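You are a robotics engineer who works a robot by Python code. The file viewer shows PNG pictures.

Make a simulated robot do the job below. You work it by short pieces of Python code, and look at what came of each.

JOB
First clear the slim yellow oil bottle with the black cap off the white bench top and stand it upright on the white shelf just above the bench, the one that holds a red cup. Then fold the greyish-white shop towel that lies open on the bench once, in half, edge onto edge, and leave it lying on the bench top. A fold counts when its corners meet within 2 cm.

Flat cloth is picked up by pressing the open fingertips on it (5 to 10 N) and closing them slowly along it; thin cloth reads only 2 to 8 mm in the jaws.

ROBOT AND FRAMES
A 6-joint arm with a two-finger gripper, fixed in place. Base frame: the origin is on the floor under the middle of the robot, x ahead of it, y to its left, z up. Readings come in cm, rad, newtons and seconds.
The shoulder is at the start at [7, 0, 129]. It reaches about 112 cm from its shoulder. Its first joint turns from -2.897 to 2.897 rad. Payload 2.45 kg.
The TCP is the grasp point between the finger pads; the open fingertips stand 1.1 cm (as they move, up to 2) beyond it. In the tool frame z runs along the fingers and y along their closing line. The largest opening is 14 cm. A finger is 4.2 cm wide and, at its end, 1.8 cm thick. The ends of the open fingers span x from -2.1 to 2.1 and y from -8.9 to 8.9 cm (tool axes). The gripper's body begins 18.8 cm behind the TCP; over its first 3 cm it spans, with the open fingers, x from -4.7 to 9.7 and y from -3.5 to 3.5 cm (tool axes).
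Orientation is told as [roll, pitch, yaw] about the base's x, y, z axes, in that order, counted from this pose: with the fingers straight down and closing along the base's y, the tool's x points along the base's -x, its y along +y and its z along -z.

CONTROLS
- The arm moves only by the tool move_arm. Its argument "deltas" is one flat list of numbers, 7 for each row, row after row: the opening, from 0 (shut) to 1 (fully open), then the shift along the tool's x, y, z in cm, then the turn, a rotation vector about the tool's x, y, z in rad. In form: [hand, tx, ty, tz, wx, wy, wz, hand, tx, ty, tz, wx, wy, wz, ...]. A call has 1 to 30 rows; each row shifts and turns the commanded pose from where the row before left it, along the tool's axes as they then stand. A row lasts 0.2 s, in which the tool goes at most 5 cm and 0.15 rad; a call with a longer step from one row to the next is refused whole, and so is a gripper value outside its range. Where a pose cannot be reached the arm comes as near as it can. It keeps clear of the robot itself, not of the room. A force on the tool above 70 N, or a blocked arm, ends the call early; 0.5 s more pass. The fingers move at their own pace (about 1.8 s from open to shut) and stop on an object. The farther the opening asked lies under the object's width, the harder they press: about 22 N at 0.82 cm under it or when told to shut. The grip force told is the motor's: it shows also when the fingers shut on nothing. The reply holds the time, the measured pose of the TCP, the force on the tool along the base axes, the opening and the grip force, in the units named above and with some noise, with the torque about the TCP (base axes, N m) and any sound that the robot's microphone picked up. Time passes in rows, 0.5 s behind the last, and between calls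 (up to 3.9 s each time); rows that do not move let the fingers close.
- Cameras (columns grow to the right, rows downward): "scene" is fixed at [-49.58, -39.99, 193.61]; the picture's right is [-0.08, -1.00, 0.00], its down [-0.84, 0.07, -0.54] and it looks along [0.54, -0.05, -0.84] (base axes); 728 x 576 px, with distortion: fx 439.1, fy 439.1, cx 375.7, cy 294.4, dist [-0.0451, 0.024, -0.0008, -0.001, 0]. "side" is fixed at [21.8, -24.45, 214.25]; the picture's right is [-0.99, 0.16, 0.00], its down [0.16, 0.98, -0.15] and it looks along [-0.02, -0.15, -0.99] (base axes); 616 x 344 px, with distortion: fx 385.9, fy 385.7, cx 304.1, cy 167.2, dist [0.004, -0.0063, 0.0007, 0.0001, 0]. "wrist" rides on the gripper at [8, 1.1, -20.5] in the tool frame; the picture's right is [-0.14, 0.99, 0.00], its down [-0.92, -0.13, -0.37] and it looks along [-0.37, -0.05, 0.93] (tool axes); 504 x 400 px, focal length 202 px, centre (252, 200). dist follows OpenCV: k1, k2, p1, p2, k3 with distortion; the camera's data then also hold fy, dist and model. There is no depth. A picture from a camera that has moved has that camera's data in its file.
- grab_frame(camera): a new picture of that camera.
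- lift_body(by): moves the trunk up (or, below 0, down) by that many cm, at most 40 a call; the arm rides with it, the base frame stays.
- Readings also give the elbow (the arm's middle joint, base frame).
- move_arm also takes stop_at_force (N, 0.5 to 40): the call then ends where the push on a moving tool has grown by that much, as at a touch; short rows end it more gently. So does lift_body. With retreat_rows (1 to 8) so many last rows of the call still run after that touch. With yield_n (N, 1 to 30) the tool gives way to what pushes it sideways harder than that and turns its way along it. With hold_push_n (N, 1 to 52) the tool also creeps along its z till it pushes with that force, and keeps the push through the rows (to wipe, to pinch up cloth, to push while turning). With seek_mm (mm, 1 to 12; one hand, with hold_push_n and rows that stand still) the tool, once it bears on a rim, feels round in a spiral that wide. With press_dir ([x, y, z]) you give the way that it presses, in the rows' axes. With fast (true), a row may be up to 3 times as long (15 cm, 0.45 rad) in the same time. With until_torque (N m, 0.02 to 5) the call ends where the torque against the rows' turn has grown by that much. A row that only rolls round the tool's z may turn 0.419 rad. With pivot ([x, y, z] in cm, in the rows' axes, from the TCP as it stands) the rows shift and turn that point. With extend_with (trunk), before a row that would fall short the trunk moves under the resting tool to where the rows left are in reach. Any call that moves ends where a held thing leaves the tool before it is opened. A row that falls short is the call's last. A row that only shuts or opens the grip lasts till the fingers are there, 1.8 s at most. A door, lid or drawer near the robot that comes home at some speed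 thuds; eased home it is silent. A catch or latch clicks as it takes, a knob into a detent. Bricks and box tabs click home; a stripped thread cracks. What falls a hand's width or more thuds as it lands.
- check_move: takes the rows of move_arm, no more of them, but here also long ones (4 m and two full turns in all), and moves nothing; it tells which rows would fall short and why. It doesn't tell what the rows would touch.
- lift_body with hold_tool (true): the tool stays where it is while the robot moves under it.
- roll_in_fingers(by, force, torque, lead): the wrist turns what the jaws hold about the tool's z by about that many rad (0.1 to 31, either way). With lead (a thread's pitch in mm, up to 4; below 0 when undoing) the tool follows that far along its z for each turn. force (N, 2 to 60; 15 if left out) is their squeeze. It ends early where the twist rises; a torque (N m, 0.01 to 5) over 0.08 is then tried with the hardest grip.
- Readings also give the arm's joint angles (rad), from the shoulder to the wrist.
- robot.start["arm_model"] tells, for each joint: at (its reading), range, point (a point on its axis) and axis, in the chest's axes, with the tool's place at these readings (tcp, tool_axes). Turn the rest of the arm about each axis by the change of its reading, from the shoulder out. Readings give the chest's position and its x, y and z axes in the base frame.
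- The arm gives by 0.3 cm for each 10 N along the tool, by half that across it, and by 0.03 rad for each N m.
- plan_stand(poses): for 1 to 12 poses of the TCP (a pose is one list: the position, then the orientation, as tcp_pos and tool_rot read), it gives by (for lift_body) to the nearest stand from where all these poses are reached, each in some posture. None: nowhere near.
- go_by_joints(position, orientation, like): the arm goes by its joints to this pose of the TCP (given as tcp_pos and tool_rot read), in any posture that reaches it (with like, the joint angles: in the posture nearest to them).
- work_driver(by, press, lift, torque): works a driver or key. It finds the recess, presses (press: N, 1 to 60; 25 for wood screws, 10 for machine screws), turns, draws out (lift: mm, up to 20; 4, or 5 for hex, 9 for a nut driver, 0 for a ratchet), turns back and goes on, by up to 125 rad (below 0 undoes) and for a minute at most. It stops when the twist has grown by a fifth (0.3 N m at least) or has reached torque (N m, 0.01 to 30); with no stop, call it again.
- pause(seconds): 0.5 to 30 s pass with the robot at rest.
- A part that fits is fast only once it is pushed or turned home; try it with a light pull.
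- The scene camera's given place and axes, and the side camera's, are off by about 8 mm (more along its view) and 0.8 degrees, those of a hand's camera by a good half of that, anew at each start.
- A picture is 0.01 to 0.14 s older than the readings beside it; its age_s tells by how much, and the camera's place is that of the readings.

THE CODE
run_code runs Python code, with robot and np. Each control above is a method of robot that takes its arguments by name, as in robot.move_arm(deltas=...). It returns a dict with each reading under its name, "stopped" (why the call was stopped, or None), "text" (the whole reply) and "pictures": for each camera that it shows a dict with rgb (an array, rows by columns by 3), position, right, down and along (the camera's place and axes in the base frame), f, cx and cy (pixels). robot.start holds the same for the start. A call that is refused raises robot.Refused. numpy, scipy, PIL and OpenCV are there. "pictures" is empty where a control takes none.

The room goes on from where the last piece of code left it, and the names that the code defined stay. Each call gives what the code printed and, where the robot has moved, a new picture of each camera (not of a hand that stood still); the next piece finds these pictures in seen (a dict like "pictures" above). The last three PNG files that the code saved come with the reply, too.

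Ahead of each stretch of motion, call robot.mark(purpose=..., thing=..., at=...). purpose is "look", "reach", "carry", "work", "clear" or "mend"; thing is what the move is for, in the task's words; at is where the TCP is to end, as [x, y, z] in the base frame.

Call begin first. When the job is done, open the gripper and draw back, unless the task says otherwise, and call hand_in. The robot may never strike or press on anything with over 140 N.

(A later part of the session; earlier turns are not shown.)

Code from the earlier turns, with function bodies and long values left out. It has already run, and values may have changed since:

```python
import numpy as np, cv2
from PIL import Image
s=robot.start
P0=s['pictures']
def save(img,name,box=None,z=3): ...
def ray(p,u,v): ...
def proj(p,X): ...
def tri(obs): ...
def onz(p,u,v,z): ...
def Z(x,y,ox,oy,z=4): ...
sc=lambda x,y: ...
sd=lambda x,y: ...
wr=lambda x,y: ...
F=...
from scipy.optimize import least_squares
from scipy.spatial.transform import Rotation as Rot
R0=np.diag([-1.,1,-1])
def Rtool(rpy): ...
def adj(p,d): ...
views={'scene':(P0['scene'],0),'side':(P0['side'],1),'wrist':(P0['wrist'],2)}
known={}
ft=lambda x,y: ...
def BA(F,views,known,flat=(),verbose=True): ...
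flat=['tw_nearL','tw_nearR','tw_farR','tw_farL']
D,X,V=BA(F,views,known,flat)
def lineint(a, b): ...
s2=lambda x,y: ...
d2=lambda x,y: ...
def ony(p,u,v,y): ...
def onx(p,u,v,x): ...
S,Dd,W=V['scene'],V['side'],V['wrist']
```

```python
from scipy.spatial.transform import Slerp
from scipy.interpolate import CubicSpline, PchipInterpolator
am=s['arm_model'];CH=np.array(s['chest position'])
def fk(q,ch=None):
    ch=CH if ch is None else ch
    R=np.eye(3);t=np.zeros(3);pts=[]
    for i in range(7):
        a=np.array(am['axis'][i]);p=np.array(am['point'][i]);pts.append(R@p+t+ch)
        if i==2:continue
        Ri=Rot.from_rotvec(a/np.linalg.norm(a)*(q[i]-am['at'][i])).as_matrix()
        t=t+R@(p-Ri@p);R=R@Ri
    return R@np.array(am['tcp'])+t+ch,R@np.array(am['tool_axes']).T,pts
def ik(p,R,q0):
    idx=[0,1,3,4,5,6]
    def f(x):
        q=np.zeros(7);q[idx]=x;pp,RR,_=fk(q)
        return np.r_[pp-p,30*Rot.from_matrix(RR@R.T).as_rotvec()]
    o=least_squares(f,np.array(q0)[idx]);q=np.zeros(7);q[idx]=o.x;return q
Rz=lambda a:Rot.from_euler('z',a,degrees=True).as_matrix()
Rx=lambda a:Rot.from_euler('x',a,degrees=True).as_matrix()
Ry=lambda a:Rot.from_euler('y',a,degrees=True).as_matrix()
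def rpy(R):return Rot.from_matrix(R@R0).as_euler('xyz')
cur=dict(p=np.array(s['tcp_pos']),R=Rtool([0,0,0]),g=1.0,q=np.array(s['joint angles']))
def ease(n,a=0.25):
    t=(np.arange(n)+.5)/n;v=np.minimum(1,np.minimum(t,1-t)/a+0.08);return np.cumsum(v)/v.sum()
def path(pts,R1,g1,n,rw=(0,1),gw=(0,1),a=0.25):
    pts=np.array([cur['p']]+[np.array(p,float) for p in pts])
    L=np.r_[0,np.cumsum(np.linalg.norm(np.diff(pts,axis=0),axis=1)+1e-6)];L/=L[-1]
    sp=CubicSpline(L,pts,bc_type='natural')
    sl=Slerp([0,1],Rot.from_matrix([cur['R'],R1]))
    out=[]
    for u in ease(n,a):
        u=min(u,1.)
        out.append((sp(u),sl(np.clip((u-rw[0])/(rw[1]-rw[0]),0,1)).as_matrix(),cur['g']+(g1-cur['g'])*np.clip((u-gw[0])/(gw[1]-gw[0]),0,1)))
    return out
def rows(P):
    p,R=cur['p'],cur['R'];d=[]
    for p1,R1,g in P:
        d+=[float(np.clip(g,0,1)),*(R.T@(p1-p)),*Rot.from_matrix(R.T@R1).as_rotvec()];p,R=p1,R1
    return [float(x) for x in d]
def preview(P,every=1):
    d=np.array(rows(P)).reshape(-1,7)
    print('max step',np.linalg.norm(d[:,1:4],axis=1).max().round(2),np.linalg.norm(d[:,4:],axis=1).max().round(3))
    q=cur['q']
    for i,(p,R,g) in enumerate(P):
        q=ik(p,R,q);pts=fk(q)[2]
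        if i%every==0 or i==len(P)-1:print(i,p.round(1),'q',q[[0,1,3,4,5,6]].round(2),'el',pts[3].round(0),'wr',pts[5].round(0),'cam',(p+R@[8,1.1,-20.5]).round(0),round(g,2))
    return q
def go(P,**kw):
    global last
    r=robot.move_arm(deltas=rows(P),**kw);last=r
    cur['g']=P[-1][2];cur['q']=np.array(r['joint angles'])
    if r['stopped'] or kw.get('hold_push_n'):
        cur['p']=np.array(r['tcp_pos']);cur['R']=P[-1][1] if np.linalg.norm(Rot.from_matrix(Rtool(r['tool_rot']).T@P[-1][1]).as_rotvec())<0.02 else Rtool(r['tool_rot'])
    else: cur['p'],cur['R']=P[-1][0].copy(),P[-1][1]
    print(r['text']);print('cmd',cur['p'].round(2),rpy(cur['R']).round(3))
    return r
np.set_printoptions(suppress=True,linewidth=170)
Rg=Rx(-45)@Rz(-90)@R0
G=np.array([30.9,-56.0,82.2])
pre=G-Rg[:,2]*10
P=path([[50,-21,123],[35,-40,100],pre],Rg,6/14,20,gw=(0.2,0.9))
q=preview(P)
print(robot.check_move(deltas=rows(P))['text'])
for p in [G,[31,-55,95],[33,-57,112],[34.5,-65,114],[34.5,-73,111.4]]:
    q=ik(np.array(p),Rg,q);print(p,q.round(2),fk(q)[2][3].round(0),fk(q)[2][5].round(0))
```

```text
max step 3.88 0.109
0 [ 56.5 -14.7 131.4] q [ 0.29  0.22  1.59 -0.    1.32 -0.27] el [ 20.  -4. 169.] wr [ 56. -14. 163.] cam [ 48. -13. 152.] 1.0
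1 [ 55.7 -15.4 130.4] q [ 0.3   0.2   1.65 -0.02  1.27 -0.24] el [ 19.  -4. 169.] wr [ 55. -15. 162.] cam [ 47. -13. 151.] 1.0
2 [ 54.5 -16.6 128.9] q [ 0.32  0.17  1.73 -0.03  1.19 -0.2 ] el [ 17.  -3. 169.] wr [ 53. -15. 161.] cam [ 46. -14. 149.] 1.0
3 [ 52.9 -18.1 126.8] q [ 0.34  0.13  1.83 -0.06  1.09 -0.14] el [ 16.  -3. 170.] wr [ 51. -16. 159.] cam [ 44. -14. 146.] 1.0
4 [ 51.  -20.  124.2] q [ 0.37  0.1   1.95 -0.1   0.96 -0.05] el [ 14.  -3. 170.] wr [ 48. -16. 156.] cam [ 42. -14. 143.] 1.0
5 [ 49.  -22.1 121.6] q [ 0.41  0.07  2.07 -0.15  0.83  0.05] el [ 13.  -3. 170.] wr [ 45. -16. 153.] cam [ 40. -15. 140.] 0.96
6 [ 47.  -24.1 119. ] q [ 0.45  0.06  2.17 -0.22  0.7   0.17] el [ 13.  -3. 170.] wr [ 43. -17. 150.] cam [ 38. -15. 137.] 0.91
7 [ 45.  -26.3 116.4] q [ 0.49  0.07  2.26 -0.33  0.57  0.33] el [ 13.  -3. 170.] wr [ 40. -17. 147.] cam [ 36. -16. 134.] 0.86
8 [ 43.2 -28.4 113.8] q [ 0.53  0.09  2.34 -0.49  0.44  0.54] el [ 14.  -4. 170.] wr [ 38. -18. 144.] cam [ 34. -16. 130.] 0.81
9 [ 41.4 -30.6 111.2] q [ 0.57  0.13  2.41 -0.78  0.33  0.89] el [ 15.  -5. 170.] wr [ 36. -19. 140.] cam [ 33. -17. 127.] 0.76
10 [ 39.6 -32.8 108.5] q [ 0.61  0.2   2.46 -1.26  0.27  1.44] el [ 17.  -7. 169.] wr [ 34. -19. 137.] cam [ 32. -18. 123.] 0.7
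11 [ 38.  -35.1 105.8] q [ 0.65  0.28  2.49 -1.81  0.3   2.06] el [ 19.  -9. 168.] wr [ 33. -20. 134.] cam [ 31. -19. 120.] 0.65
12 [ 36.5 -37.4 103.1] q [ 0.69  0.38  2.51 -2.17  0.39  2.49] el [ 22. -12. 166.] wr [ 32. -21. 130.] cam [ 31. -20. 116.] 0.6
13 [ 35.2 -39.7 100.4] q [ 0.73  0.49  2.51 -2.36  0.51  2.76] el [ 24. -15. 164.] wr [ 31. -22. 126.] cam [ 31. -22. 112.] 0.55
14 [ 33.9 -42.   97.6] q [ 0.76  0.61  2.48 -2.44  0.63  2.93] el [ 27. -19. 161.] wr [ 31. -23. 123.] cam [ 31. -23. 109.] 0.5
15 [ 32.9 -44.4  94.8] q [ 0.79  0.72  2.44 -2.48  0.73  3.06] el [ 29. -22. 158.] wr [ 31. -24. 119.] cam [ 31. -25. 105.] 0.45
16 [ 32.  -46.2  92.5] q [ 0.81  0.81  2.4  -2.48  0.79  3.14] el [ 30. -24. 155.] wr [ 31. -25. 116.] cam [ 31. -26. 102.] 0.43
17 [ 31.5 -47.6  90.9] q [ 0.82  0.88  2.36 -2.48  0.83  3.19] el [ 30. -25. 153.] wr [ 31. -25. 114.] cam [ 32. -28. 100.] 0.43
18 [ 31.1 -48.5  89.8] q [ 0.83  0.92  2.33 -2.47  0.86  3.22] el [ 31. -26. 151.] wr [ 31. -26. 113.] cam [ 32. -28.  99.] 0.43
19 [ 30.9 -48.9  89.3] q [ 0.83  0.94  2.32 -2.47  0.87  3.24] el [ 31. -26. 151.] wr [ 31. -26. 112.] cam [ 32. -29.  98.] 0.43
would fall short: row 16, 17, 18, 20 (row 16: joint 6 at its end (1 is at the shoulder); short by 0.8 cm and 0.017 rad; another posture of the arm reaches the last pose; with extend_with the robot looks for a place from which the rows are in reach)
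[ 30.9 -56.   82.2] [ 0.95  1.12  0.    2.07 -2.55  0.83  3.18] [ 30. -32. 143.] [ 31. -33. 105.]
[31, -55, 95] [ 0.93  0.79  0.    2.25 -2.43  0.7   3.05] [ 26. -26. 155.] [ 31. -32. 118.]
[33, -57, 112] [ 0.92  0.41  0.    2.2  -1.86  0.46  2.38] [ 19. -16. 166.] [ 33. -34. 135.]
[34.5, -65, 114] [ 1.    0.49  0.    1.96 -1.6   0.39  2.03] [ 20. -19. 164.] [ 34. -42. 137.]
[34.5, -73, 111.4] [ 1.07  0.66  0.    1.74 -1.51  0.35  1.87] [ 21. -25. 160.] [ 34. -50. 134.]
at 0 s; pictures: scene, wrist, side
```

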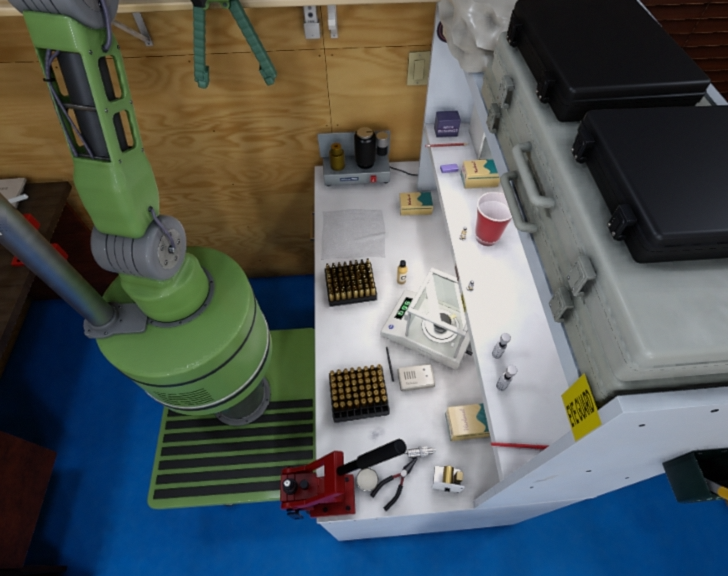

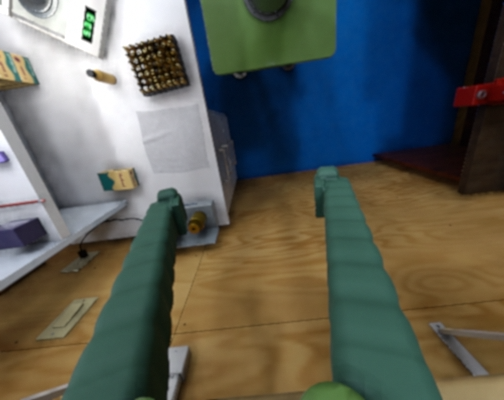

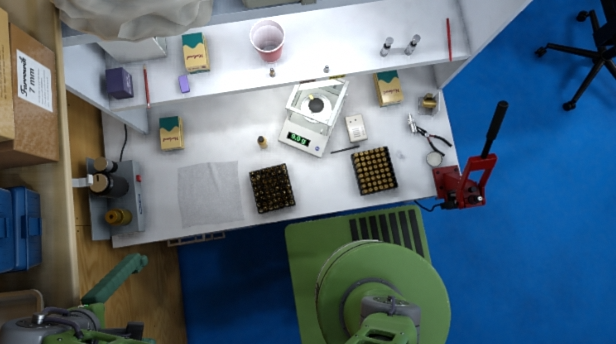

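```python
Rg=Rx(-50)@Rz(90)@R0
pre=G-Rg[:,2]*10
P=path([[50,-21,123],[35.5,-39,100],pre],Rg,6/14,20,gw=(0.2,0.9),rw=(0.05,1))
q=preview(P)
print(robot.check_move(deltas=rows(P))['text'])
for p in [G,[31,-55,95],[33,-57,112],[34.5,-65,114],[34.5,-73,111.4]]:
    q=ik(np.array(p),Rg,q);print(p,q.round(2),fk(q)[2][3].round(0),fk(q)[2][5].round(0),(p+Rg@[10,1.1,-22]).round(1))
```

```text
max step 3.88 0.117
0 [ 56.5 -14.7 131.4] q [ 0.29  0.23  1.58  0.    1.33 -0.29] el [ 20.  -4. 169.] wr [ 56. -15. 163.] cam [ 48. -14. 152.] 1.0
1 [ 55.7 -15.4 130.4] q [ 0.31  0.22  1.62  0.    1.3  -0.31] el [ 19.  -4. 169.] wr [ 56. -15. 162.] cam [ 48. -14. 151.] 1.0
2 [ 54.5 -16.6 128.9] q [ 0.32  0.22  1.66 -0.02  1.27 -0.35] el [ 19.  -4. 169.] wr [ 55. -16. 161.] cam [ 47. -15. 149.] 1.0
3 [ 52.9 -18.1 126.8] q [ 0.33  0.22  1.72 -0.07  1.23 -0.42] el [ 19.  -4. 169.] wr [ 54. -16. 159.] cam [ 46. -17. 148.] 1.0
4 [ 50.9 -20.1 124.2] q [ 0.35  0.22  1.79 -0.14  1.18 -0.5 ] el [ 19.  -4. 169.] wr [ 54. -17. 156.] cam [ 45. -18. 145.] 1.0
5 [ 49.  -22.1 121.6] q [ 0.36  0.23  1.86 -0.21  1.11 -0.56] el [ 20.  -5. 169.] wr [ 53. -17. 153.] cam [ 43. -20. 143.] 0.96
6 [ 47.  -24.1 118.9] q [ 0.37  0.25  1.93 -0.3   1.04 -0.61] el [ 20.  -5. 168.] wr [ 52. -17. 150.] cam [ 42. -22. 140.] 0.91
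7 [ 45.1 -26.2 116.3] q [ 0.38  0.26  2.   -0.39  0.96 -0.64] el [ 21.  -5. 168.] wr [ 50. -17. 147.] cam [ 41. -23. 138.] 0.86
8 [ 43.3 -28.2 113.6] q [ 0.4   0.29  2.08 -0.51  0.88 -0.65] el [ 21.  -6. 168.] wr [ 49. -18. 143.] cam [ 40. -25. 135.] 0.81
9 [ 41.5 -30.4 110.8] q [ 0.42  0.32  2.14 -0.65  0.8  -0.63] el [ 23.  -7. 167.] wr [ 47. -18. 140.] cam [ 39. -26. 132.] 0.76
10 [ 39.8 -32.5 108.1] q [ 0.44  0.37  2.21 -0.83  0.72 -0.57] el [ 24.  -8. 166.] wr [ 46. -18. 136.] cam [ 38. -27. 129.] 0.7
11 [ 38.2 -34.7 105.3] q [ 0.47  0.43  2.26 -1.06  0.66 -0.45] el [ 26.  -9. 165.] wr [ 44. -18. 132.] cam [ 36. -29. 127.] 0.65
12 [ 36.8 -36.9 102.6] q [ 0.5   0.5   2.31 -1.33  0.63 -0.29] el [ 28. -11. 164.] wr [ 42. -19. 129.] cam [ 35. -30. 124.] 0.6
13 [ 35.4 -39.2  99.7] q [ 0.54  0.59  2.34 -1.62  0.64 -0.12] el [ 30. -14. 161.] wr [ 40. -20. 125.] cam [ 34. -32. 120.] 0.55
14 [ 34.1 -41.5  96.9] q [ 0.59  0.69  2.36 -1.9   0.7   0.04] el [ 31. -16. 159.] wr [ 38. -20. 121.] cam [ 33. -33. 117.] 0.5
15 [ 33.  -43.8  94.1] q [ 0.65  0.79  2.37 -2.12  0.79  0.14] el [ 33. -19. 155.] wr [ 35. -21. 117.] cam [ 32. -35. 114.] 0.45
16 [ 32.1 -45.6  91.9] q [ 0.7   0.88  2.36 -2.27  0.88  0.17] el [ 34. -22. 152.] wr [ 34. -22. 114.] cam [ 31. -36. 112.] 0.43
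17 [ 31.5 -47.   90.2] q [ 0.74  0.95  2.34 -2.37  0.95  0.17] el [ 34. -24. 150.] wr [ 32. -23. 111.] cam [ 30. -37. 110.] 0.43
18 [ 31.1 -47.9  89.1] q [ 0.77  0.99  2.33 -2.43  1.    0.17] el [ 34. -26. 148.] wr [ 31. -24. 110.] cam [ 30. -37. 109.] 0.43
19 [ 30.9 -48.3  88.6] q [ 0.79  1.01  2.33 -2.45  1.02  0.16] el [ 33. -26. 148.] wr [ 31. -24. 109.] cam [ 30. -38. 108.] 0.43
every row is in reach
[ 30.9 -56.   82.2] [ 0.92  1.18  0.    2.08 -2.54  0.96  0.08] [ 31. -32. 141.] [ 31. -31. 103.] [ 29.8 -45.6 104. ]
[31, -55, 95] [ 0.9   0.84  0.    2.27 -2.46  0.85 -0.03] [ 28. -26. 154.] [ 31. -30. 116.] [ 29.9 -44.6 116.8]
[33, -57, 112] [ 0.9   0.43  0.    2.25 -2.05  0.57 -0.54] [ 20. -16. 165.] [ 33. -32. 133.] [ 31.9 -46.6 133.8]
[34.5, -65, 114] [ 0.97  0.5   0.    2.02 -1.9   0.47 -0.8 ] [ 20. -19. 164.] [ 35. -40. 135.] [ 33.4 -54.6 135.8]
[34.5, -73, 111.4] [ 1.06  0.66  0.    1.81 -1.87  0.41 -0.89] [ 21. -25. 159.] [ 35. -48. 132.] [ 33.4 -62.6 133.2]
at 0 s; pictures: scene, wrist, side
```

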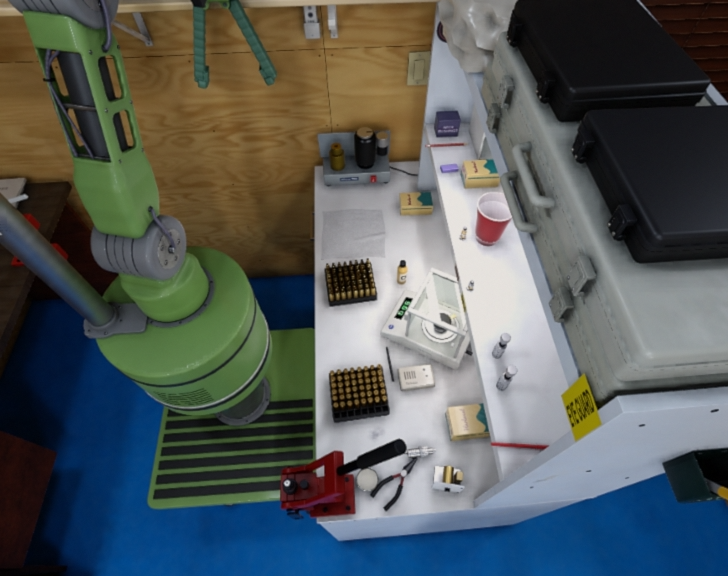

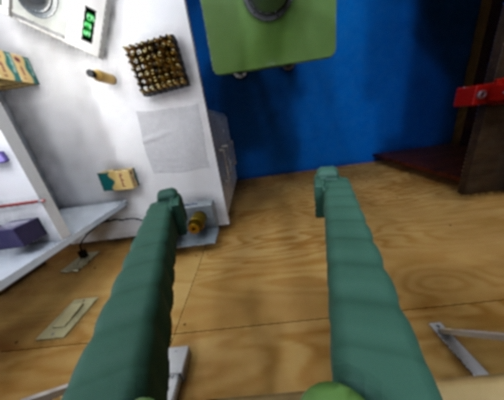

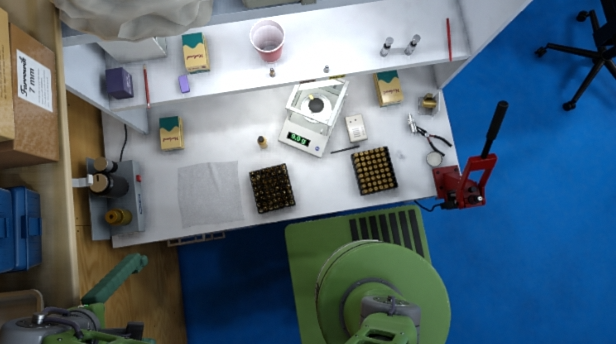

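```python
P=path([[48.5,-19.5,126.5],[35,-38.5,101],pre],Rg,6/14,21,gw=(0.2,0.9),rw=(0.07,1))
q=preview(P,2)
robot.mark(purpose='reach',thing='slim yellow oil bottle',at=G.tolist())
r=go(P)
```

```text
max step 3.86 0.114
0 [ 56.3 -14.6 131.6] q [ 0.29  0.23  1.58  0.    1.33 -0.29] el [ 20.  -4. 169.] wr [ 56. -15. 164.] cam [ 48. -14. 152.] 1.0
2 [ 53.6 -16.2 130. ] q [ 0.34  0.18  1.68  0.    1.28 -0.34] el [ 18.  -4. 169.] wr [ 54. -16. 162.] cam [ 46. -15. 151.] 1.0
4 [ 49.  -19.1 126.9] q [ 0.36  0.15  1.81 -0.1   1.22 -0.48] el [ 16.  -4. 170.] wr [ 51. -17. 159.] cam [ 42. -18. 148.] 1.0
6 [ 44.5 -22.9 122.4] q [ 0.39  0.14  1.96 -0.25  1.1  -0.62] el [ 16.  -4. 170.] wr [ 49. -17. 154.] cam [ 39. -21. 144.] 0.93
8 [ 41.1 -26.8 117.1] q [ 0.42  0.18  2.1  -0.43  0.94 -0.68] el [ 18.  -5. 169.] wr [ 47. -17. 147.] cam [ 37. -24. 139.] 0.83
10 [ 38.5 -31.  111.3] q [ 0.45  0.27  2.22 -0.7   0.77 -0.64] el [ 21.  -6. 168.] wr [ 44. -18. 140.] cam [ 36. -26. 133.] 0.73
12 [ 36.4 -35.4 105.2] q [ 0.49  0.41  2.31 -1.14  0.64 -0.42] el [ 25. -10. 166.] wr [ 42. -19. 132.] cam [ 35. -29. 126.] 0.63
14 [ 34.5 -39.8  99.3] q [ 0.56  0.6   2.36 -1.7   0.65 -0.07] el [ 30. -14. 161.] wr [ 39. -20. 124.] cam [ 33. -32. 120.] 0.53
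16 [ 32.6 -44.2  93.8] q [ 0.66  0.81  2.37 -2.16  0.81  0.15] el [ 33. -20. 155.] wr [ 35. -22. 116.] cam [ 32. -35. 114.] 0.44
18 [ 31.4 -47.1  90.1] q [ 0.74  0.95  2.34 -2.37  0.96  0.17] el [ 34. -24. 150.] wr [ 32. -23. 111.] cam [ 30. -37. 110.] 0.43
20 [ 30.9 -48.3  88.6] q [ 0.79  1.01  2.33 -2.45  1.02  0.16] el [ 33. -26. 148.] wr [ 31. -24. 109.] cam [ 30. -38. 108.] 0.43
clock: 4.9
tcp_pos: [31.05, -48.38, 88.61]
tool_rot: [0.0, 0.872, 1.572]
wrist_force: [0.5, -0.1, 0.1]
moment: [0.03, -0.02, 0.0]
opening: 6.05
gripper_force: 0.2
joint angles: [0.784, 1.012, 0.0, 2.325, -2.45, 1.016, 0.162]
elbow: [33.46, -26.45, 147.71]
joints allow a turn about the tool's z of: [2.793, -3.142]
trunk travel left (down, up): [-10.0, 13.0]
chest position: [3.98, 0.08, 129.03]
chest axes: [[1.0, 0.0, 0.0], [0.0, 1.0, 0.0001], [0.0, -0.0001, 1.0]]
cmd [ 30.9  -48.34  88.63] [-0.     0.873  1.571]
at 5 s; pictures: scene, wrist, side
```

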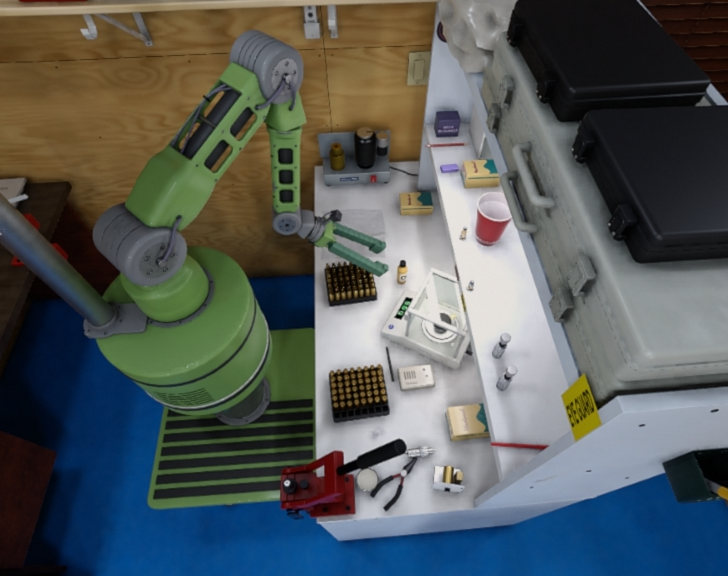

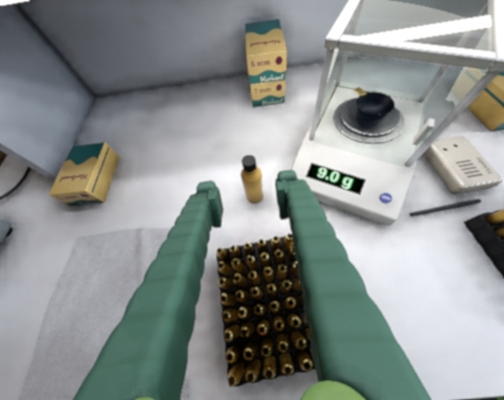

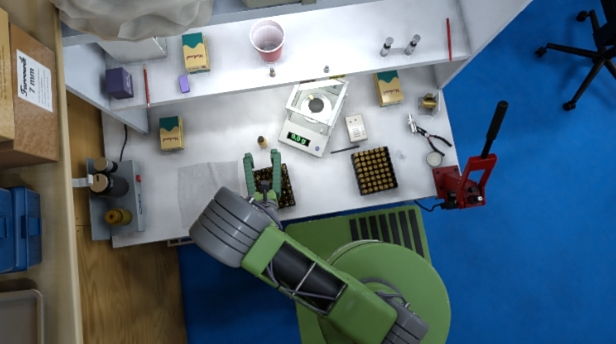

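```python
P1=seen
save(P1['wrist']['rgb'],'a.png',(180,130,420,250),5)
save(P1['side']['rgb'],'b.png',(230,120,310,200),10)
save(P1['scene']['rgb'],'c.png',(340,220,430,300),10)
W1=adj(P1['wrist'],D[2])
print(proj(W1,[[30.9,-56,76.1],[30.85,-55.95,86.5],X['scale_btn']]), proj(P1['wrist'],[[30.9,-56,76.1],[30.85,-55.95,86.5],X['scale_btn']]))
```

```text
[[254.22333883 193.78705231]
 [247.37961354 155.96686686]
 [383.46882571 195.47124914]] [[255.49437082 195.07493536]
 [249.13788312 157.9552939 ]
 [383.43453701 197.07580458]]
at 5 s; pictures: a.png, b.png, c.png
```

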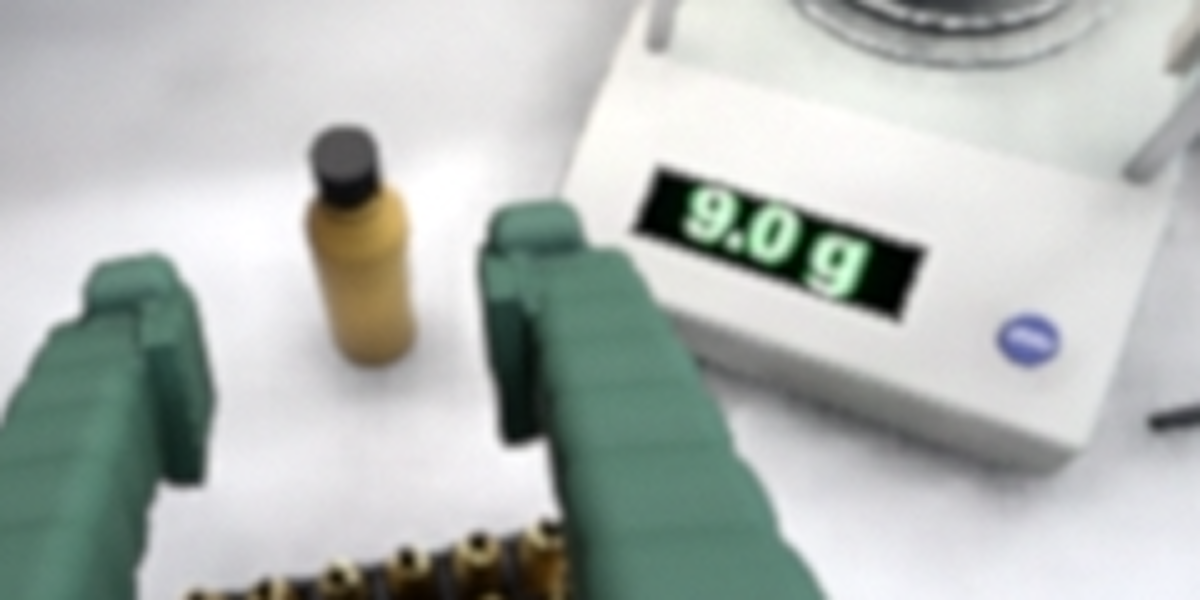

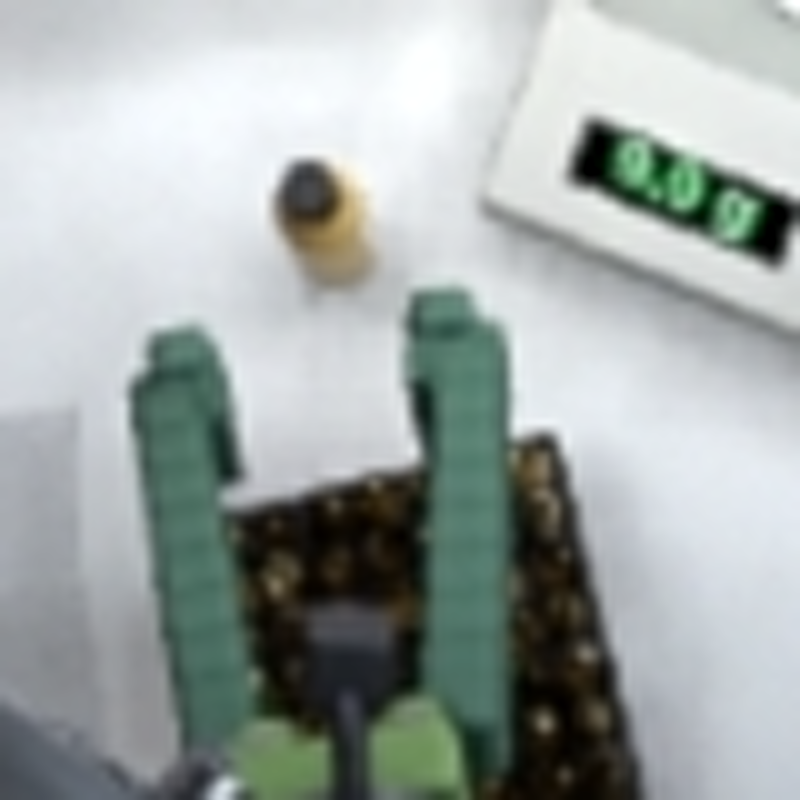

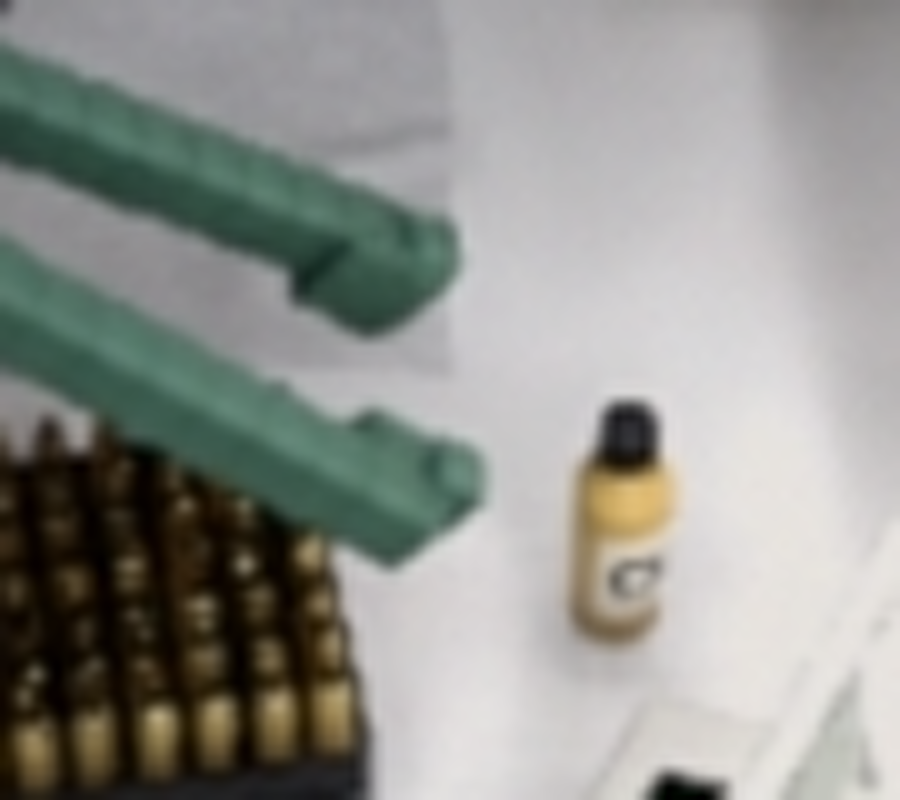

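```python
w1=lambda x,y:Z(x,y,180,130,5)
views['w1']=(P1['wrist'],2)
F['cap']['w1']=w1(343,152);F['scale_btn']['w1']=w1(1029,339)
F['tw_farR']['w1']=(79,233)
F['boxcorner']=dict(scene=sc(401,412),side=sd(324,596)) if False else F.get('boxcorner',None)
F.pop('boxcorner')
F['disp1']=dict(w1=w1(660,165),side=sd(840,528),wrist=wr(328,156),scene=sc(448,832))
F['disp2']=dict(w1=w1(901,322),side=sd(912,586),wrist=wr(385,42),scene=sc(379,910))
D,X,V=BA(F,views,known,flat)
S,Dd,W,W1=V['scene'],V['side'],V['wrist'],V['w1']
print(onz(W1,*w1(376,328),76.1))
```

```text
[[ 0.188 -0.252 -0.236  0.003  0.005 -0.002]
 [ 0.083  0.066  0.228  0.     0.006  0.008]
 [ 0.265 -0.22   0.485 -0.006  0.001  0.002]] 76.17507513687195
cap [ 30.7 -55.8  86.3] {'scene': (-0.2, 0.2), 'side': (0.3, 0.1), 'wrist': (0.5, 0.2), 'w1': (0.0, -0.4)}
tw_nearL [ 41.6 -30.2  76.2] {'scene': (0.2, -0.3), 'side': (0.4, 0.0), 'wrist': (0.1, 0.1)}
tw_nearR [ 41.  -51.5  76.1] {'scene': (-0.1, -0.3), 'side': (-0.0, -0.0), 'wrist': (-0.1, -0.2)}
tw_farR [ 62.6 -52.7  76.2] {'scene': (0.0, -0.1), 'side': (-0.0, -0.5), 'wrist': (-0.7, 0.3), 'w1': (0.1, 0.9)}
tw_farL [ 63.3 -31.1  76.2] {'scene': (0.1, 0.1), 'side': (0.0, -0.3), 'wrist': (0.5, 0.1)}
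benchcorner [ 88.3 -28.3  76. ] {'scene': (0.0, 0.1), 'side': (-0.2, 0.2), 'wrist': (-0.3, -0.3)}
pencil_end [ 60.  -65.5 105.8] {'scene': (-0.1, -0.1), 'side': (-0.0, -0.2), 'wrist': (0.1, -0.1)}
brass_top [ 80.4 -37.5  91.6] {'scene': (-0.1, 0.1), 'side': (0.2, -0.1), 'wrist': (0.0, 0.3)}
panel_foot [ 71.7 -66.9  76.8] {'scene': (-0.4, 0.5), 'side': (-0.3, -0.0), 'wrist': (-0.4, 0.0)}
cuprim [ 22.6 -75.6 117.2] {'scene': (0.5, -0.2), 'side': (0.1, 0.7)}
eraser [ 48.8 -70.7 106.9] {'scene': (0.3, -0.1), 'side': (0.1, 0.4)}
scale_btn [ 12.  -50.5  80.2] {'scene': (0.2, -0.2), 'side': (0.2, -0.1), 'w1': (0.0, 0.1)}
wt1 [ 23.1 -69.8 105.5] {'scene': (0.0, -0.0), 'side': (0.0, 0.0)}
wt2 [  7.1 -68.4 105.6] {'scene': (-0.2, 0.1), 'side': (-0.1, -0.3)}
redsw [ 75.4 -50.5  79.7] {'scene': (0.2, -0.1), 'side': (0.0, 0.1)}
blackpot [ 81.2 -48.   95.8] {'scene': (-0.1, 0.0), 'side': (-0.0, -0.1)}
shelfcorner [ 70.8 -66.8 106.1] {'scene': (0.1, -0.0), 'side': (0.0, 0.1)}
ftL [ 56.6  -6.1 130.5] {'scene': (0.0, -0.1)}
ftR [ 55.5 -23.  131. ] {'scene': (-0.1, 0.2), 'side': (-0.2, -0.0)}
disp1 [ 20.9 -57.9  80.8] {'w1': (0.0, -0.0), 'side': (-1.0, 0.0), 'wrist': (0.2, -0.4), 'scene': (0.2, 0.0)}
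disp2 [ 15.1 -51.8  79.9] {'w1': (-0.2, -0.2), 'side': (0.2, 0.1), 'wrist': (0.0, -0.0), 'scene': (-0.5, 0.1)}
[ 30.73501108 -55.95957744  76.1       ]
at 5 s; pictures: none, as the robot has not moved
```

```python
G=np.array([30.7,-55.9,82.1])
P=path([G],Rg,5.5/14,7,a=0.3)
P+=[(G,Rg,1.9/14)]
robot.mark(purpose='reach',thing='slim yellow oil bottle',at=G.tolist())
r=go(P)
save(r['pictures']['wrist']['rgb'],'a.png',(180,130,340,270),6) if r['pictures'] else None
```

```text
clock: 7.8
tcp_pos: [30.57, -55.97, 82.11]
tool_rot: [-0.005, 0.871, 1.563]
wrist_force: [0.0, 0.1, 0.4]
moment: [0.0, -0.03, 0.03]
opening: 3.11
gripper_force: 22.2
joint angles: [0.927, 1.176, 0.0, 2.084, -2.55, 0.969, 0.091]
elbow: [30.76, -31.69, 141.21]
joints allow a turn about the tool's z of: [2.793, -2.967]
trunk travel left (down, up): [-10.0, 13.0]
chest position: [3.98, 0.09, 129.03]
chest axes: [[1.0, 0.0, 0.0], [0.0, 1.0, 0.0], [0.0, 0.0, 1.0]]
cmd [ 30.7 -55.9  82.1] [-0.     0.873  1.571]
at 8 s; pictures: scene, wrist, side
```

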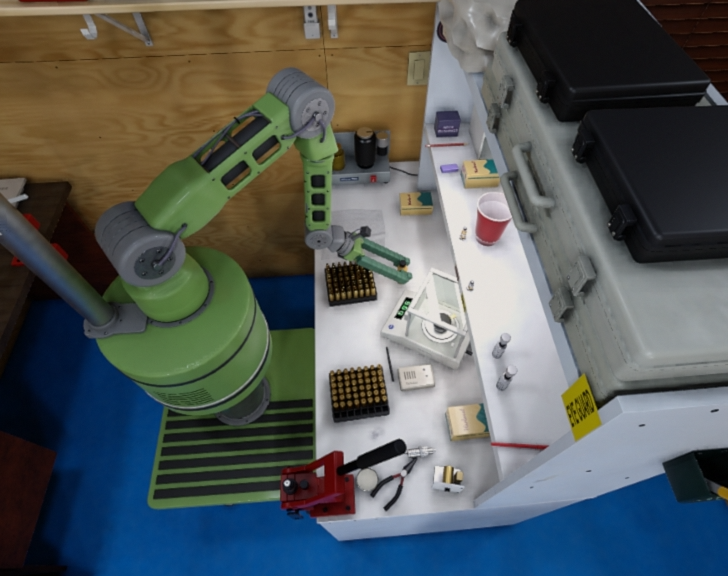

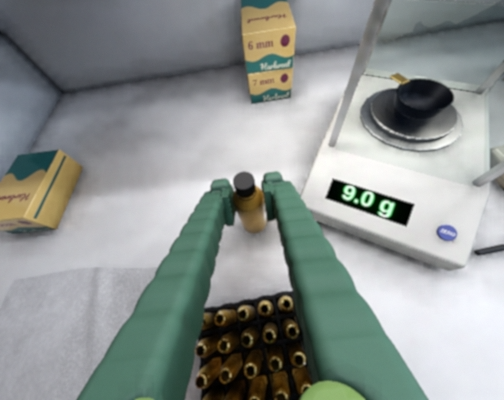

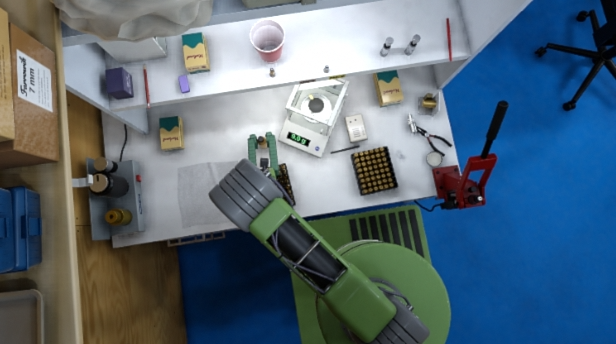

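```python
P2=seen
T=np.array([34.5,-72.5,113.2])
P=path([[31.3,-55.6,93],[32.7,-57,108],[34,-63.5,115.3],T],Rg,1.9/14,18,a=0.3)
q=preview(P,2)
robot.mark(purpose='carry',thing='slim yellow oil bottle to the white shelf',at=[34.5,-72.5,111.3])
r=go(P)
```

```text
max step 3.67 0.0
0 [ 30.7 -55.9  82.7] q [ 0.92  1.16  2.09 -2.55  0.96  0.08] el [ 31. -32. 142.] wr [ 31. -31. 103.] cam [ 30. -45. 102.] 0.14
2 [ 30.9 -55.8  85.7] q [ 0.92  1.09  2.14 -2.53  0.94  0.06] el [ 30. -31. 145.] wr [ 31. -31. 106.] cam [ 30. -45. 105.] 0.14
4 [ 31.2 -55.7  91.2] q [ 0.91  0.94  2.21 -2.49  0.88  0.01] el [ 29. -28. 150.] wr [ 31. -31. 112.] cam [ 30. -45. 111.] 0.14
6 [ 31.6 -55.4  97.9] q [ 0.9   0.77  2.27 -2.41  0.79 -0.09] el [ 27. -25. 156.] wr [ 32. -31. 118.] cam [ 31. -45. 117.] 0.14
8 [ 32.3 -56.  104.6] q [ 0.89  0.6   2.28 -2.28  0.68 -0.26] el [ 24. -21. 161.] wr [ 32. -31. 125.] cam [ 31. -45. 124.] 0.14
10 [ 33.2 -58.6 111.1] q [ 0.92  0.47  2.21 -2.08  0.56 -0.53] el [ 21. -18. 164.] wr [ 33. -34. 132.] cam [ 32. -48. 130.] 0.14
12 [ 34.  -63.6 115.3] q [ 0.97  0.45  2.06 -1.87  0.47 -0.82] el [ 19. -18. 165.] wr [ 34. -39. 136.] cam [ 33. -53. 135.] 0.14
14 [ 34.4 -68.8 114.7] q [ 1.02  0.54  1.92 -1.82  0.43 -0.92] el [ 20. -21. 163.] wr [ 34. -44. 135.] cam [ 33. -58. 134.] 0.14
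16 [ 34.5 -71.9 113.5] q [ 1.05  0.61  1.83 -1.81  0.41 -0.96] el [ 21. -23. 161.] wr [ 34. -47. 134.] cam [ 33. -61. 133.] 0.14
17 [ 34.5 -72.5 113.2] q [ 1.05  0.62  1.82 -1.81  0.4  -0.96] el [ 21. -24. 160.] wr [ 35. -48. 134.] cam [ 33. -62. 133.] 0.14
clock: 11.8
tcp_pos: [34.43, -72.58, 113.26]
tool_rot: [0.002, 0.871, 1.576]
wrist_force: [0.0, -1.2, -0.6]
moment: [0.02, 0.01, -0.03]
opening: 3.11
gripper_force: 21.5
joint angles: [1.052, 0.62, 0.0, 1.822, -1.822, 0.4, -0.951]
elbow: [20.64, -23.69, 160.44]
joints allow a turn about the tool's z of: [4.014, -2.094]
trunk travel left (down, up): [-10.0, 13.0]
chest position: [3.99, 0.08, 129.03]
chest axes: [[1.0, 0.0, 0.0], [0.0, 1.0, 0.0001], [0.0, -0.0001, 1.0]]
cmd [ 34.5 -72.5 113.2] [-0.     0.873  1.571]
at 12 s; pictures: scene, wrist, side
```

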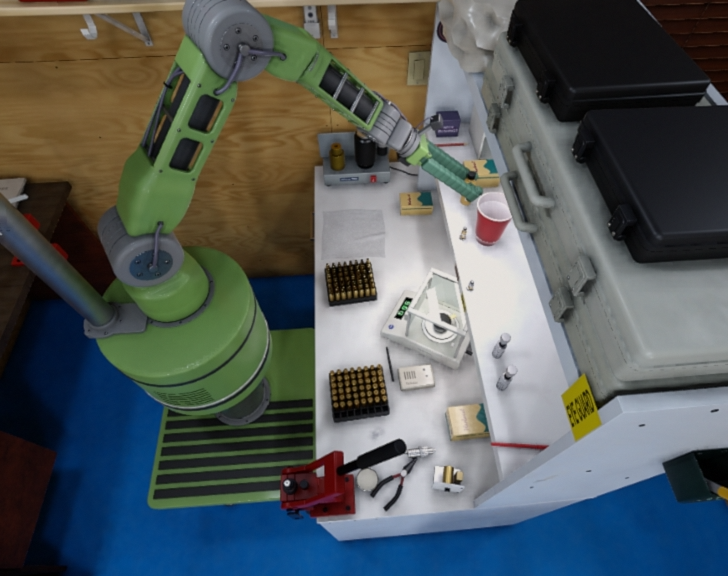

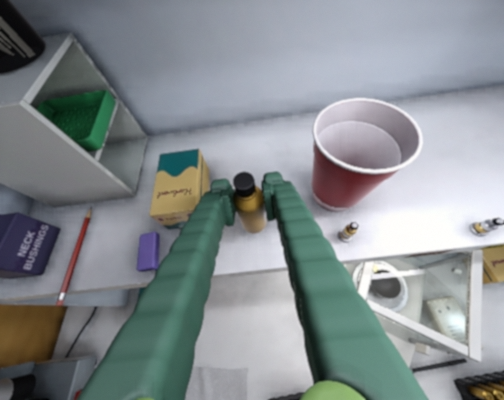

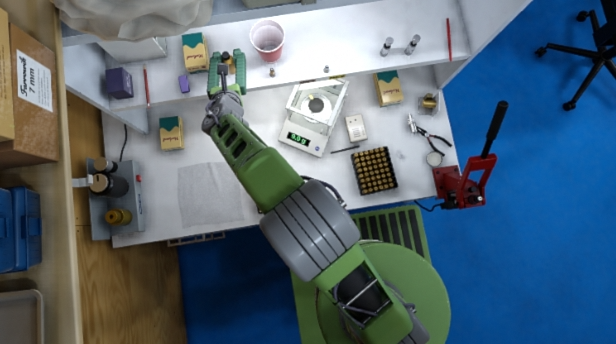

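```python
P3=seen
P=[(T+[0,0,-dz],Rg,1.9/14) for dz in [0.4,0.8,1.1,1.35,1.6,1.8,2.0,2.2,2.4,2.6,2.8,3.0,3.2]]
robot.mark(purpose='carry',thing='slim yellow oil bottle to the white shelf',at=[34.5,-72.5,111.3])
r=go(P,stop_at_force=3)
```

```text
clock: 13.8
tcp_pos: [34.5, -72.43, 111.62]
tool_rot: [0.0, 0.876, 1.574]
wrist_force: [-0.1, -0.2, 0.6]
moment: [-0.01, 0.04, 0.01]
opening: 3.11
gripper_force: 21.8
joint angles: [1.051, 0.648, 0.0, 1.824, -1.89, 0.41, -0.874]
elbow: [21.14, -24.69, 159.87]
joints allow a turn about the tool's z of: [3.84, -2.094]
trunk travel left (down, up): [-10.0, 13.0]
chest position: [3.98, 0.09, 129.03]
chest axes: [[1.0, 0.0, 0.0], [0.0, 1.0, 0.0], [0.0, 0.0, 1.0]]
stopped in row 7: the force on the tool changed by as much as was asked; the commanded pose now lies on the row's line, as far along as the tool got
cmd [ 34.5  -72.43 111.62] [-0.     0.873  1.571]
at 14 s; pictures: scene, wrist, side
```

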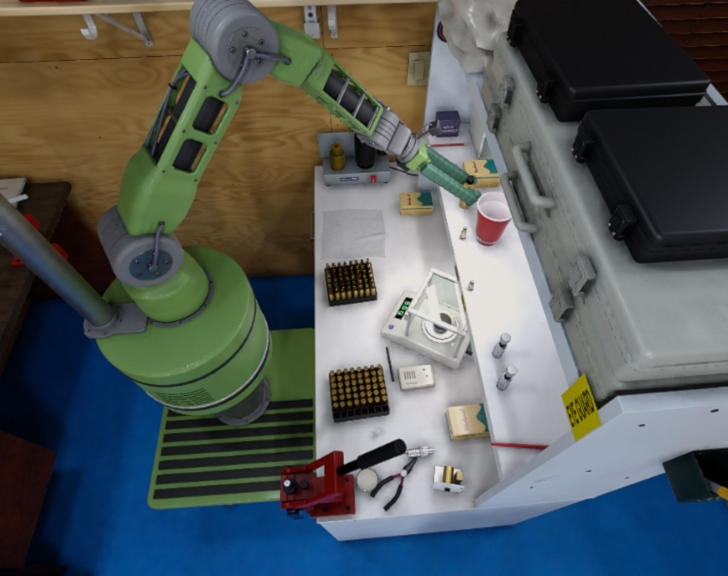

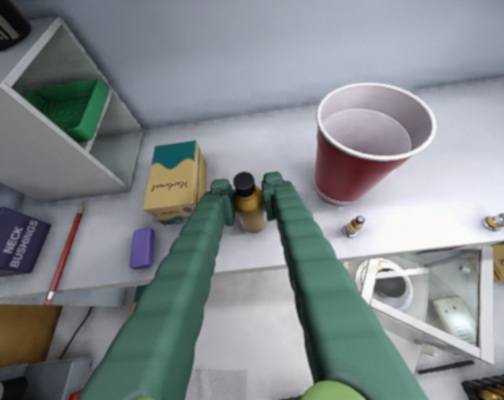

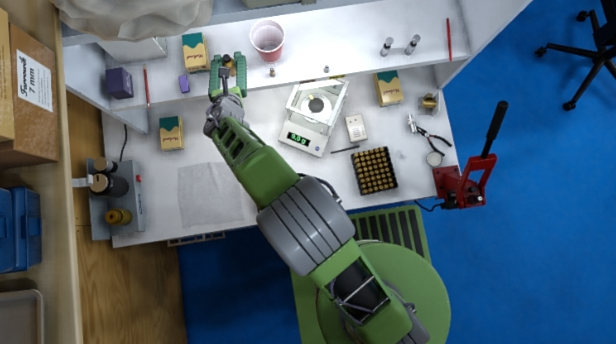

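```python
def ortho(p,z,x0=35,x1=70,y0=-60,y1=-24,k=25,grid=True):
    xs=x0+(np.arange(int((x1-x0)*k))+.5)/k;ys=y1-(np.arange(int((y1-y0)*k))+.5)/k
    XX,YY=np.meshgrid(xs,ys)
    Xc=(np.c_[XX.ravel(),YY.ravel(),np.full(XX.size,z)]-p['position'])@np.array([p['right'],p['down'],p['along']]).T
    x,y=Xc[:,0]/Xc[:,2],Xc[:,1]/Xc[:,2];k1,k2,p1,p2,k3=p.get('dist',np.zeros(5));r2=x*x+y*y
    c=1+k1*r2+k2*r2**2+k3*r2**3
    u=p['f']*(x*c+2*p1*x*y+p2*(r2+2*x*x))+p['cx'];v=p.get('fy',p['f'])*(y*c+p1*(r2+2*y*y)+2*p2*x*y)+p['cy']
    im=cv2.remap(np.ascontiguousarray(p['rgb']),u.reshape(XX.shape).astype('f4'),v.reshape(XX.shape).astype('f4'),cv2.INTER_CUBIC)
    im=np.clip((im.astype(float)-90)*1.7,0,255).astype('u1')
    if grid:
        for gx in range(int(np.ceil(x0/5)*5),x1,5):
            for gy in range(int(np.ceil(y0/5)*5),y1,5):
                c=(int((gx-x0)*k),int((y1-gy)*k));cv2.drawMarker(im,c,(255,0,0),cv2.MARKER_CROSS,8)
            cv2.putText(im,str(gx),(int((gx-x0)*k)-8,im.shape[0]-4),0,.45,(255,0,0))
        for gy in range(int(np.ceil(y0/5)*5),y1,5):cv2.putText(im,str(gy),(2,int((y1-gy)*k)-4),0,.45,(255,0,0))
    return im
def cam(pics,n):return adj(pics[n],D[{'scene':0,'side':1,'wrist':2}[n]])
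Image.fromarray(np.hstack([ortho(cam(P0,n),76.2,k=16) for n in('scene','side','wrist')])).save('a.png')
Image.fromarray(ortho(W1,76.2)).save('b.png')
Rt=Rz(-1.7)@R0
A=np.array([51.9,-49.8,81.5])
c0=dict(cur);cur['g']=5.5/14
P=path([[34.5,-66,114.8],[37,-57,113],[47,-50.5,98],A],Rt,4/14,22,rw=(0.17,0.9),gw=(0.4,0.9))
q=preview(P);cur.update(c0)
```

```text
max step 3.25 0.14
0 [ 34.5 -72.  111.9] q [ 1.05  0.64  1.83 -1.88  0.41 -0.88] el [ 21. -24. 160.] wr [ 34. -47. 132.] cam [ 33. -61. 131.] 0.39
1 [ 34.4 -71.  112.5] q [ 1.04  0.61  1.86 -1.87  0.42 -0.88] el [ 21. -23. 161.] wr [ 34. -47. 133.] cam [ 33. -60. 132.] 0.39
2 [ 34.4 -69.6 113.4] q [ 1.03  0.58  1.9  -1.86  0.43 -0.88] el [ 20. -22. 162.] wr [ 34. -45. 134.] cam [ 33. -59. 133.] 0.39
3 [ 34.4 -67.6 114.3] q [ 1.01  0.53  1.95 -1.85  0.44 -0.87] el [ 20. -21. 163.] wr [ 34. -43. 135.] cam [ 33. -57. 134.] 0.39
4 [ 34.6 -65.  115. ] q [ 0.97  0.49  2.02 -1.85  0.47 -0.85] el [ 20. -19. 164.] wr [ 35. -41. 136.] cam [ 34. -54. 134.] 0.39
5 [ 35.2 -62.  114.9] q [ 0.92  0.46  2.03 -1.66  0.5  -0.9 ] el [ 20. -17. 165.] wr [ 36. -38. 136.] cam [ 34. -52. 135.] 0.39
6 [ 36.1 -59.  114. ] q [ 0.86  0.45  2.02 -1.44  0.55 -0.94] el [ 21. -16. 165.] wr [ 39. -37. 137.] cam [ 35. -50. 134.] 0.39
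7 [ 37.3 -56.5 112.7] q [ 0.81  0.47  1.99 -1.25  0.6  -0.95] el [ 22. -16. 164.] wr [ 41. -36. 137.] cam [ 36. -48. 133.] 0.39
8 [ 38.7 -54.5 110.9] q [ 0.77  0.51  1.94 -1.09  0.63 -0.94] el [ 24. -17. 163.] wr [ 44. -36. 136.] cam [ 37. -47. 132.] 0.39
9 [ 40.4 -53.  108.8] q [ 0.75  0.56  1.88 -0.94  0.67 -0.93] el [ 26. -17. 162.] wr [ 46. -36. 135.] cam [ 39. -47. 130.] 0.38
10 [ 42.1 -52.  106.4] q [ 0.74  0.62  1.81 -0.81  0.69 -0.91] el [ 27. -18. 161.] wr [ 48. -37. 134.] cam [ 40. -47. 128.] 0.37
11 [ 43.8 -51.3 103.7] q [ 0.74  0.68  1.73 -0.68  0.71 -0.9 ] el [ 29. -20. 159.] wr [ 50. -39. 133.] cam [ 41. -47. 125.] 0.36
12 [ 45.5 -50.8 101. ] q [ 0.75  0.75  1.65 -0.56  0.72 -0.88] el [ 30. -21. 157.] wr [ 51. -41. 131.] cam [ 42. -47. 122.] 0.35
13 [ 46.9 -50.5  98.1] q [ 0.76  0.82  1.58 -0.45  0.73 -0.86] el [ 31. -23. 154.] wr [ 52. -43. 129.] cam [ 43. -48. 120.] 0.33
14 [ 48.2 -50.3  95.2] q [ 0.78  0.89  1.51 -0.33  0.73 -0.85] el [ 32. -24. 152.] wr [ 52. -45. 126.] cam [ 43. -48. 117.] 0.32
15 [ 49.2 -50.1  92.3] q [ 0.8   0.95  1.46 -0.22  0.73 -0.83] el [ 32. -26. 150.] wr [ 52. -46. 124.] cam [ 43. -48. 113.] 0.31
16 [ 50.1 -50.   89.4] q [ 0.83  1.02  1.4  -0.11  0.72 -0.82] el [ 32. -27. 147.] wr [ 52. -48. 121.] cam [ 43. -48. 110.] 0.3
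17 [ 50.7 -49.9  86.7] q [ 0.85  1.07  1.36 -0.    0.71 -0.82] el [ 32. -29. 145.] wr [ 51. -50. 119.] cam [ 43. -49. 107.] 0.29
18 [ 51.2 -49.9  84.6] q [ 0.85  1.12  1.33  0.    0.69 -0.82] el [ 33. -29. 144.] wr [ 51. -50. 117.] cam [ 43. -49. 105.] 0.29
19 [ 51.6 -49.8  83. ] q [ 0.84  1.15  1.31  0.    0.68 -0.81] el [ 33. -29. 142.] wr [ 52. -50. 115.] cam [ 44. -48. 104.] 0.29
20 [ 51.8 -49.8  82. ] q [ 0.84  1.17  1.29  0.    0.68 -0.81] el [ 34. -30. 141.] wr [ 52. -50. 114.] cam [ 44. -48. 103.] 0.29
21 [ 51.9 -49.8  81.5] q [ 0.84  1.18  1.28  0.    0.67 -0.81] el [ 34. -30. 141.] wr [ 52. -50. 113.] cam [ 44. -48. 102.] 0.29
at 14 s; pictures: a.png, b.png
```

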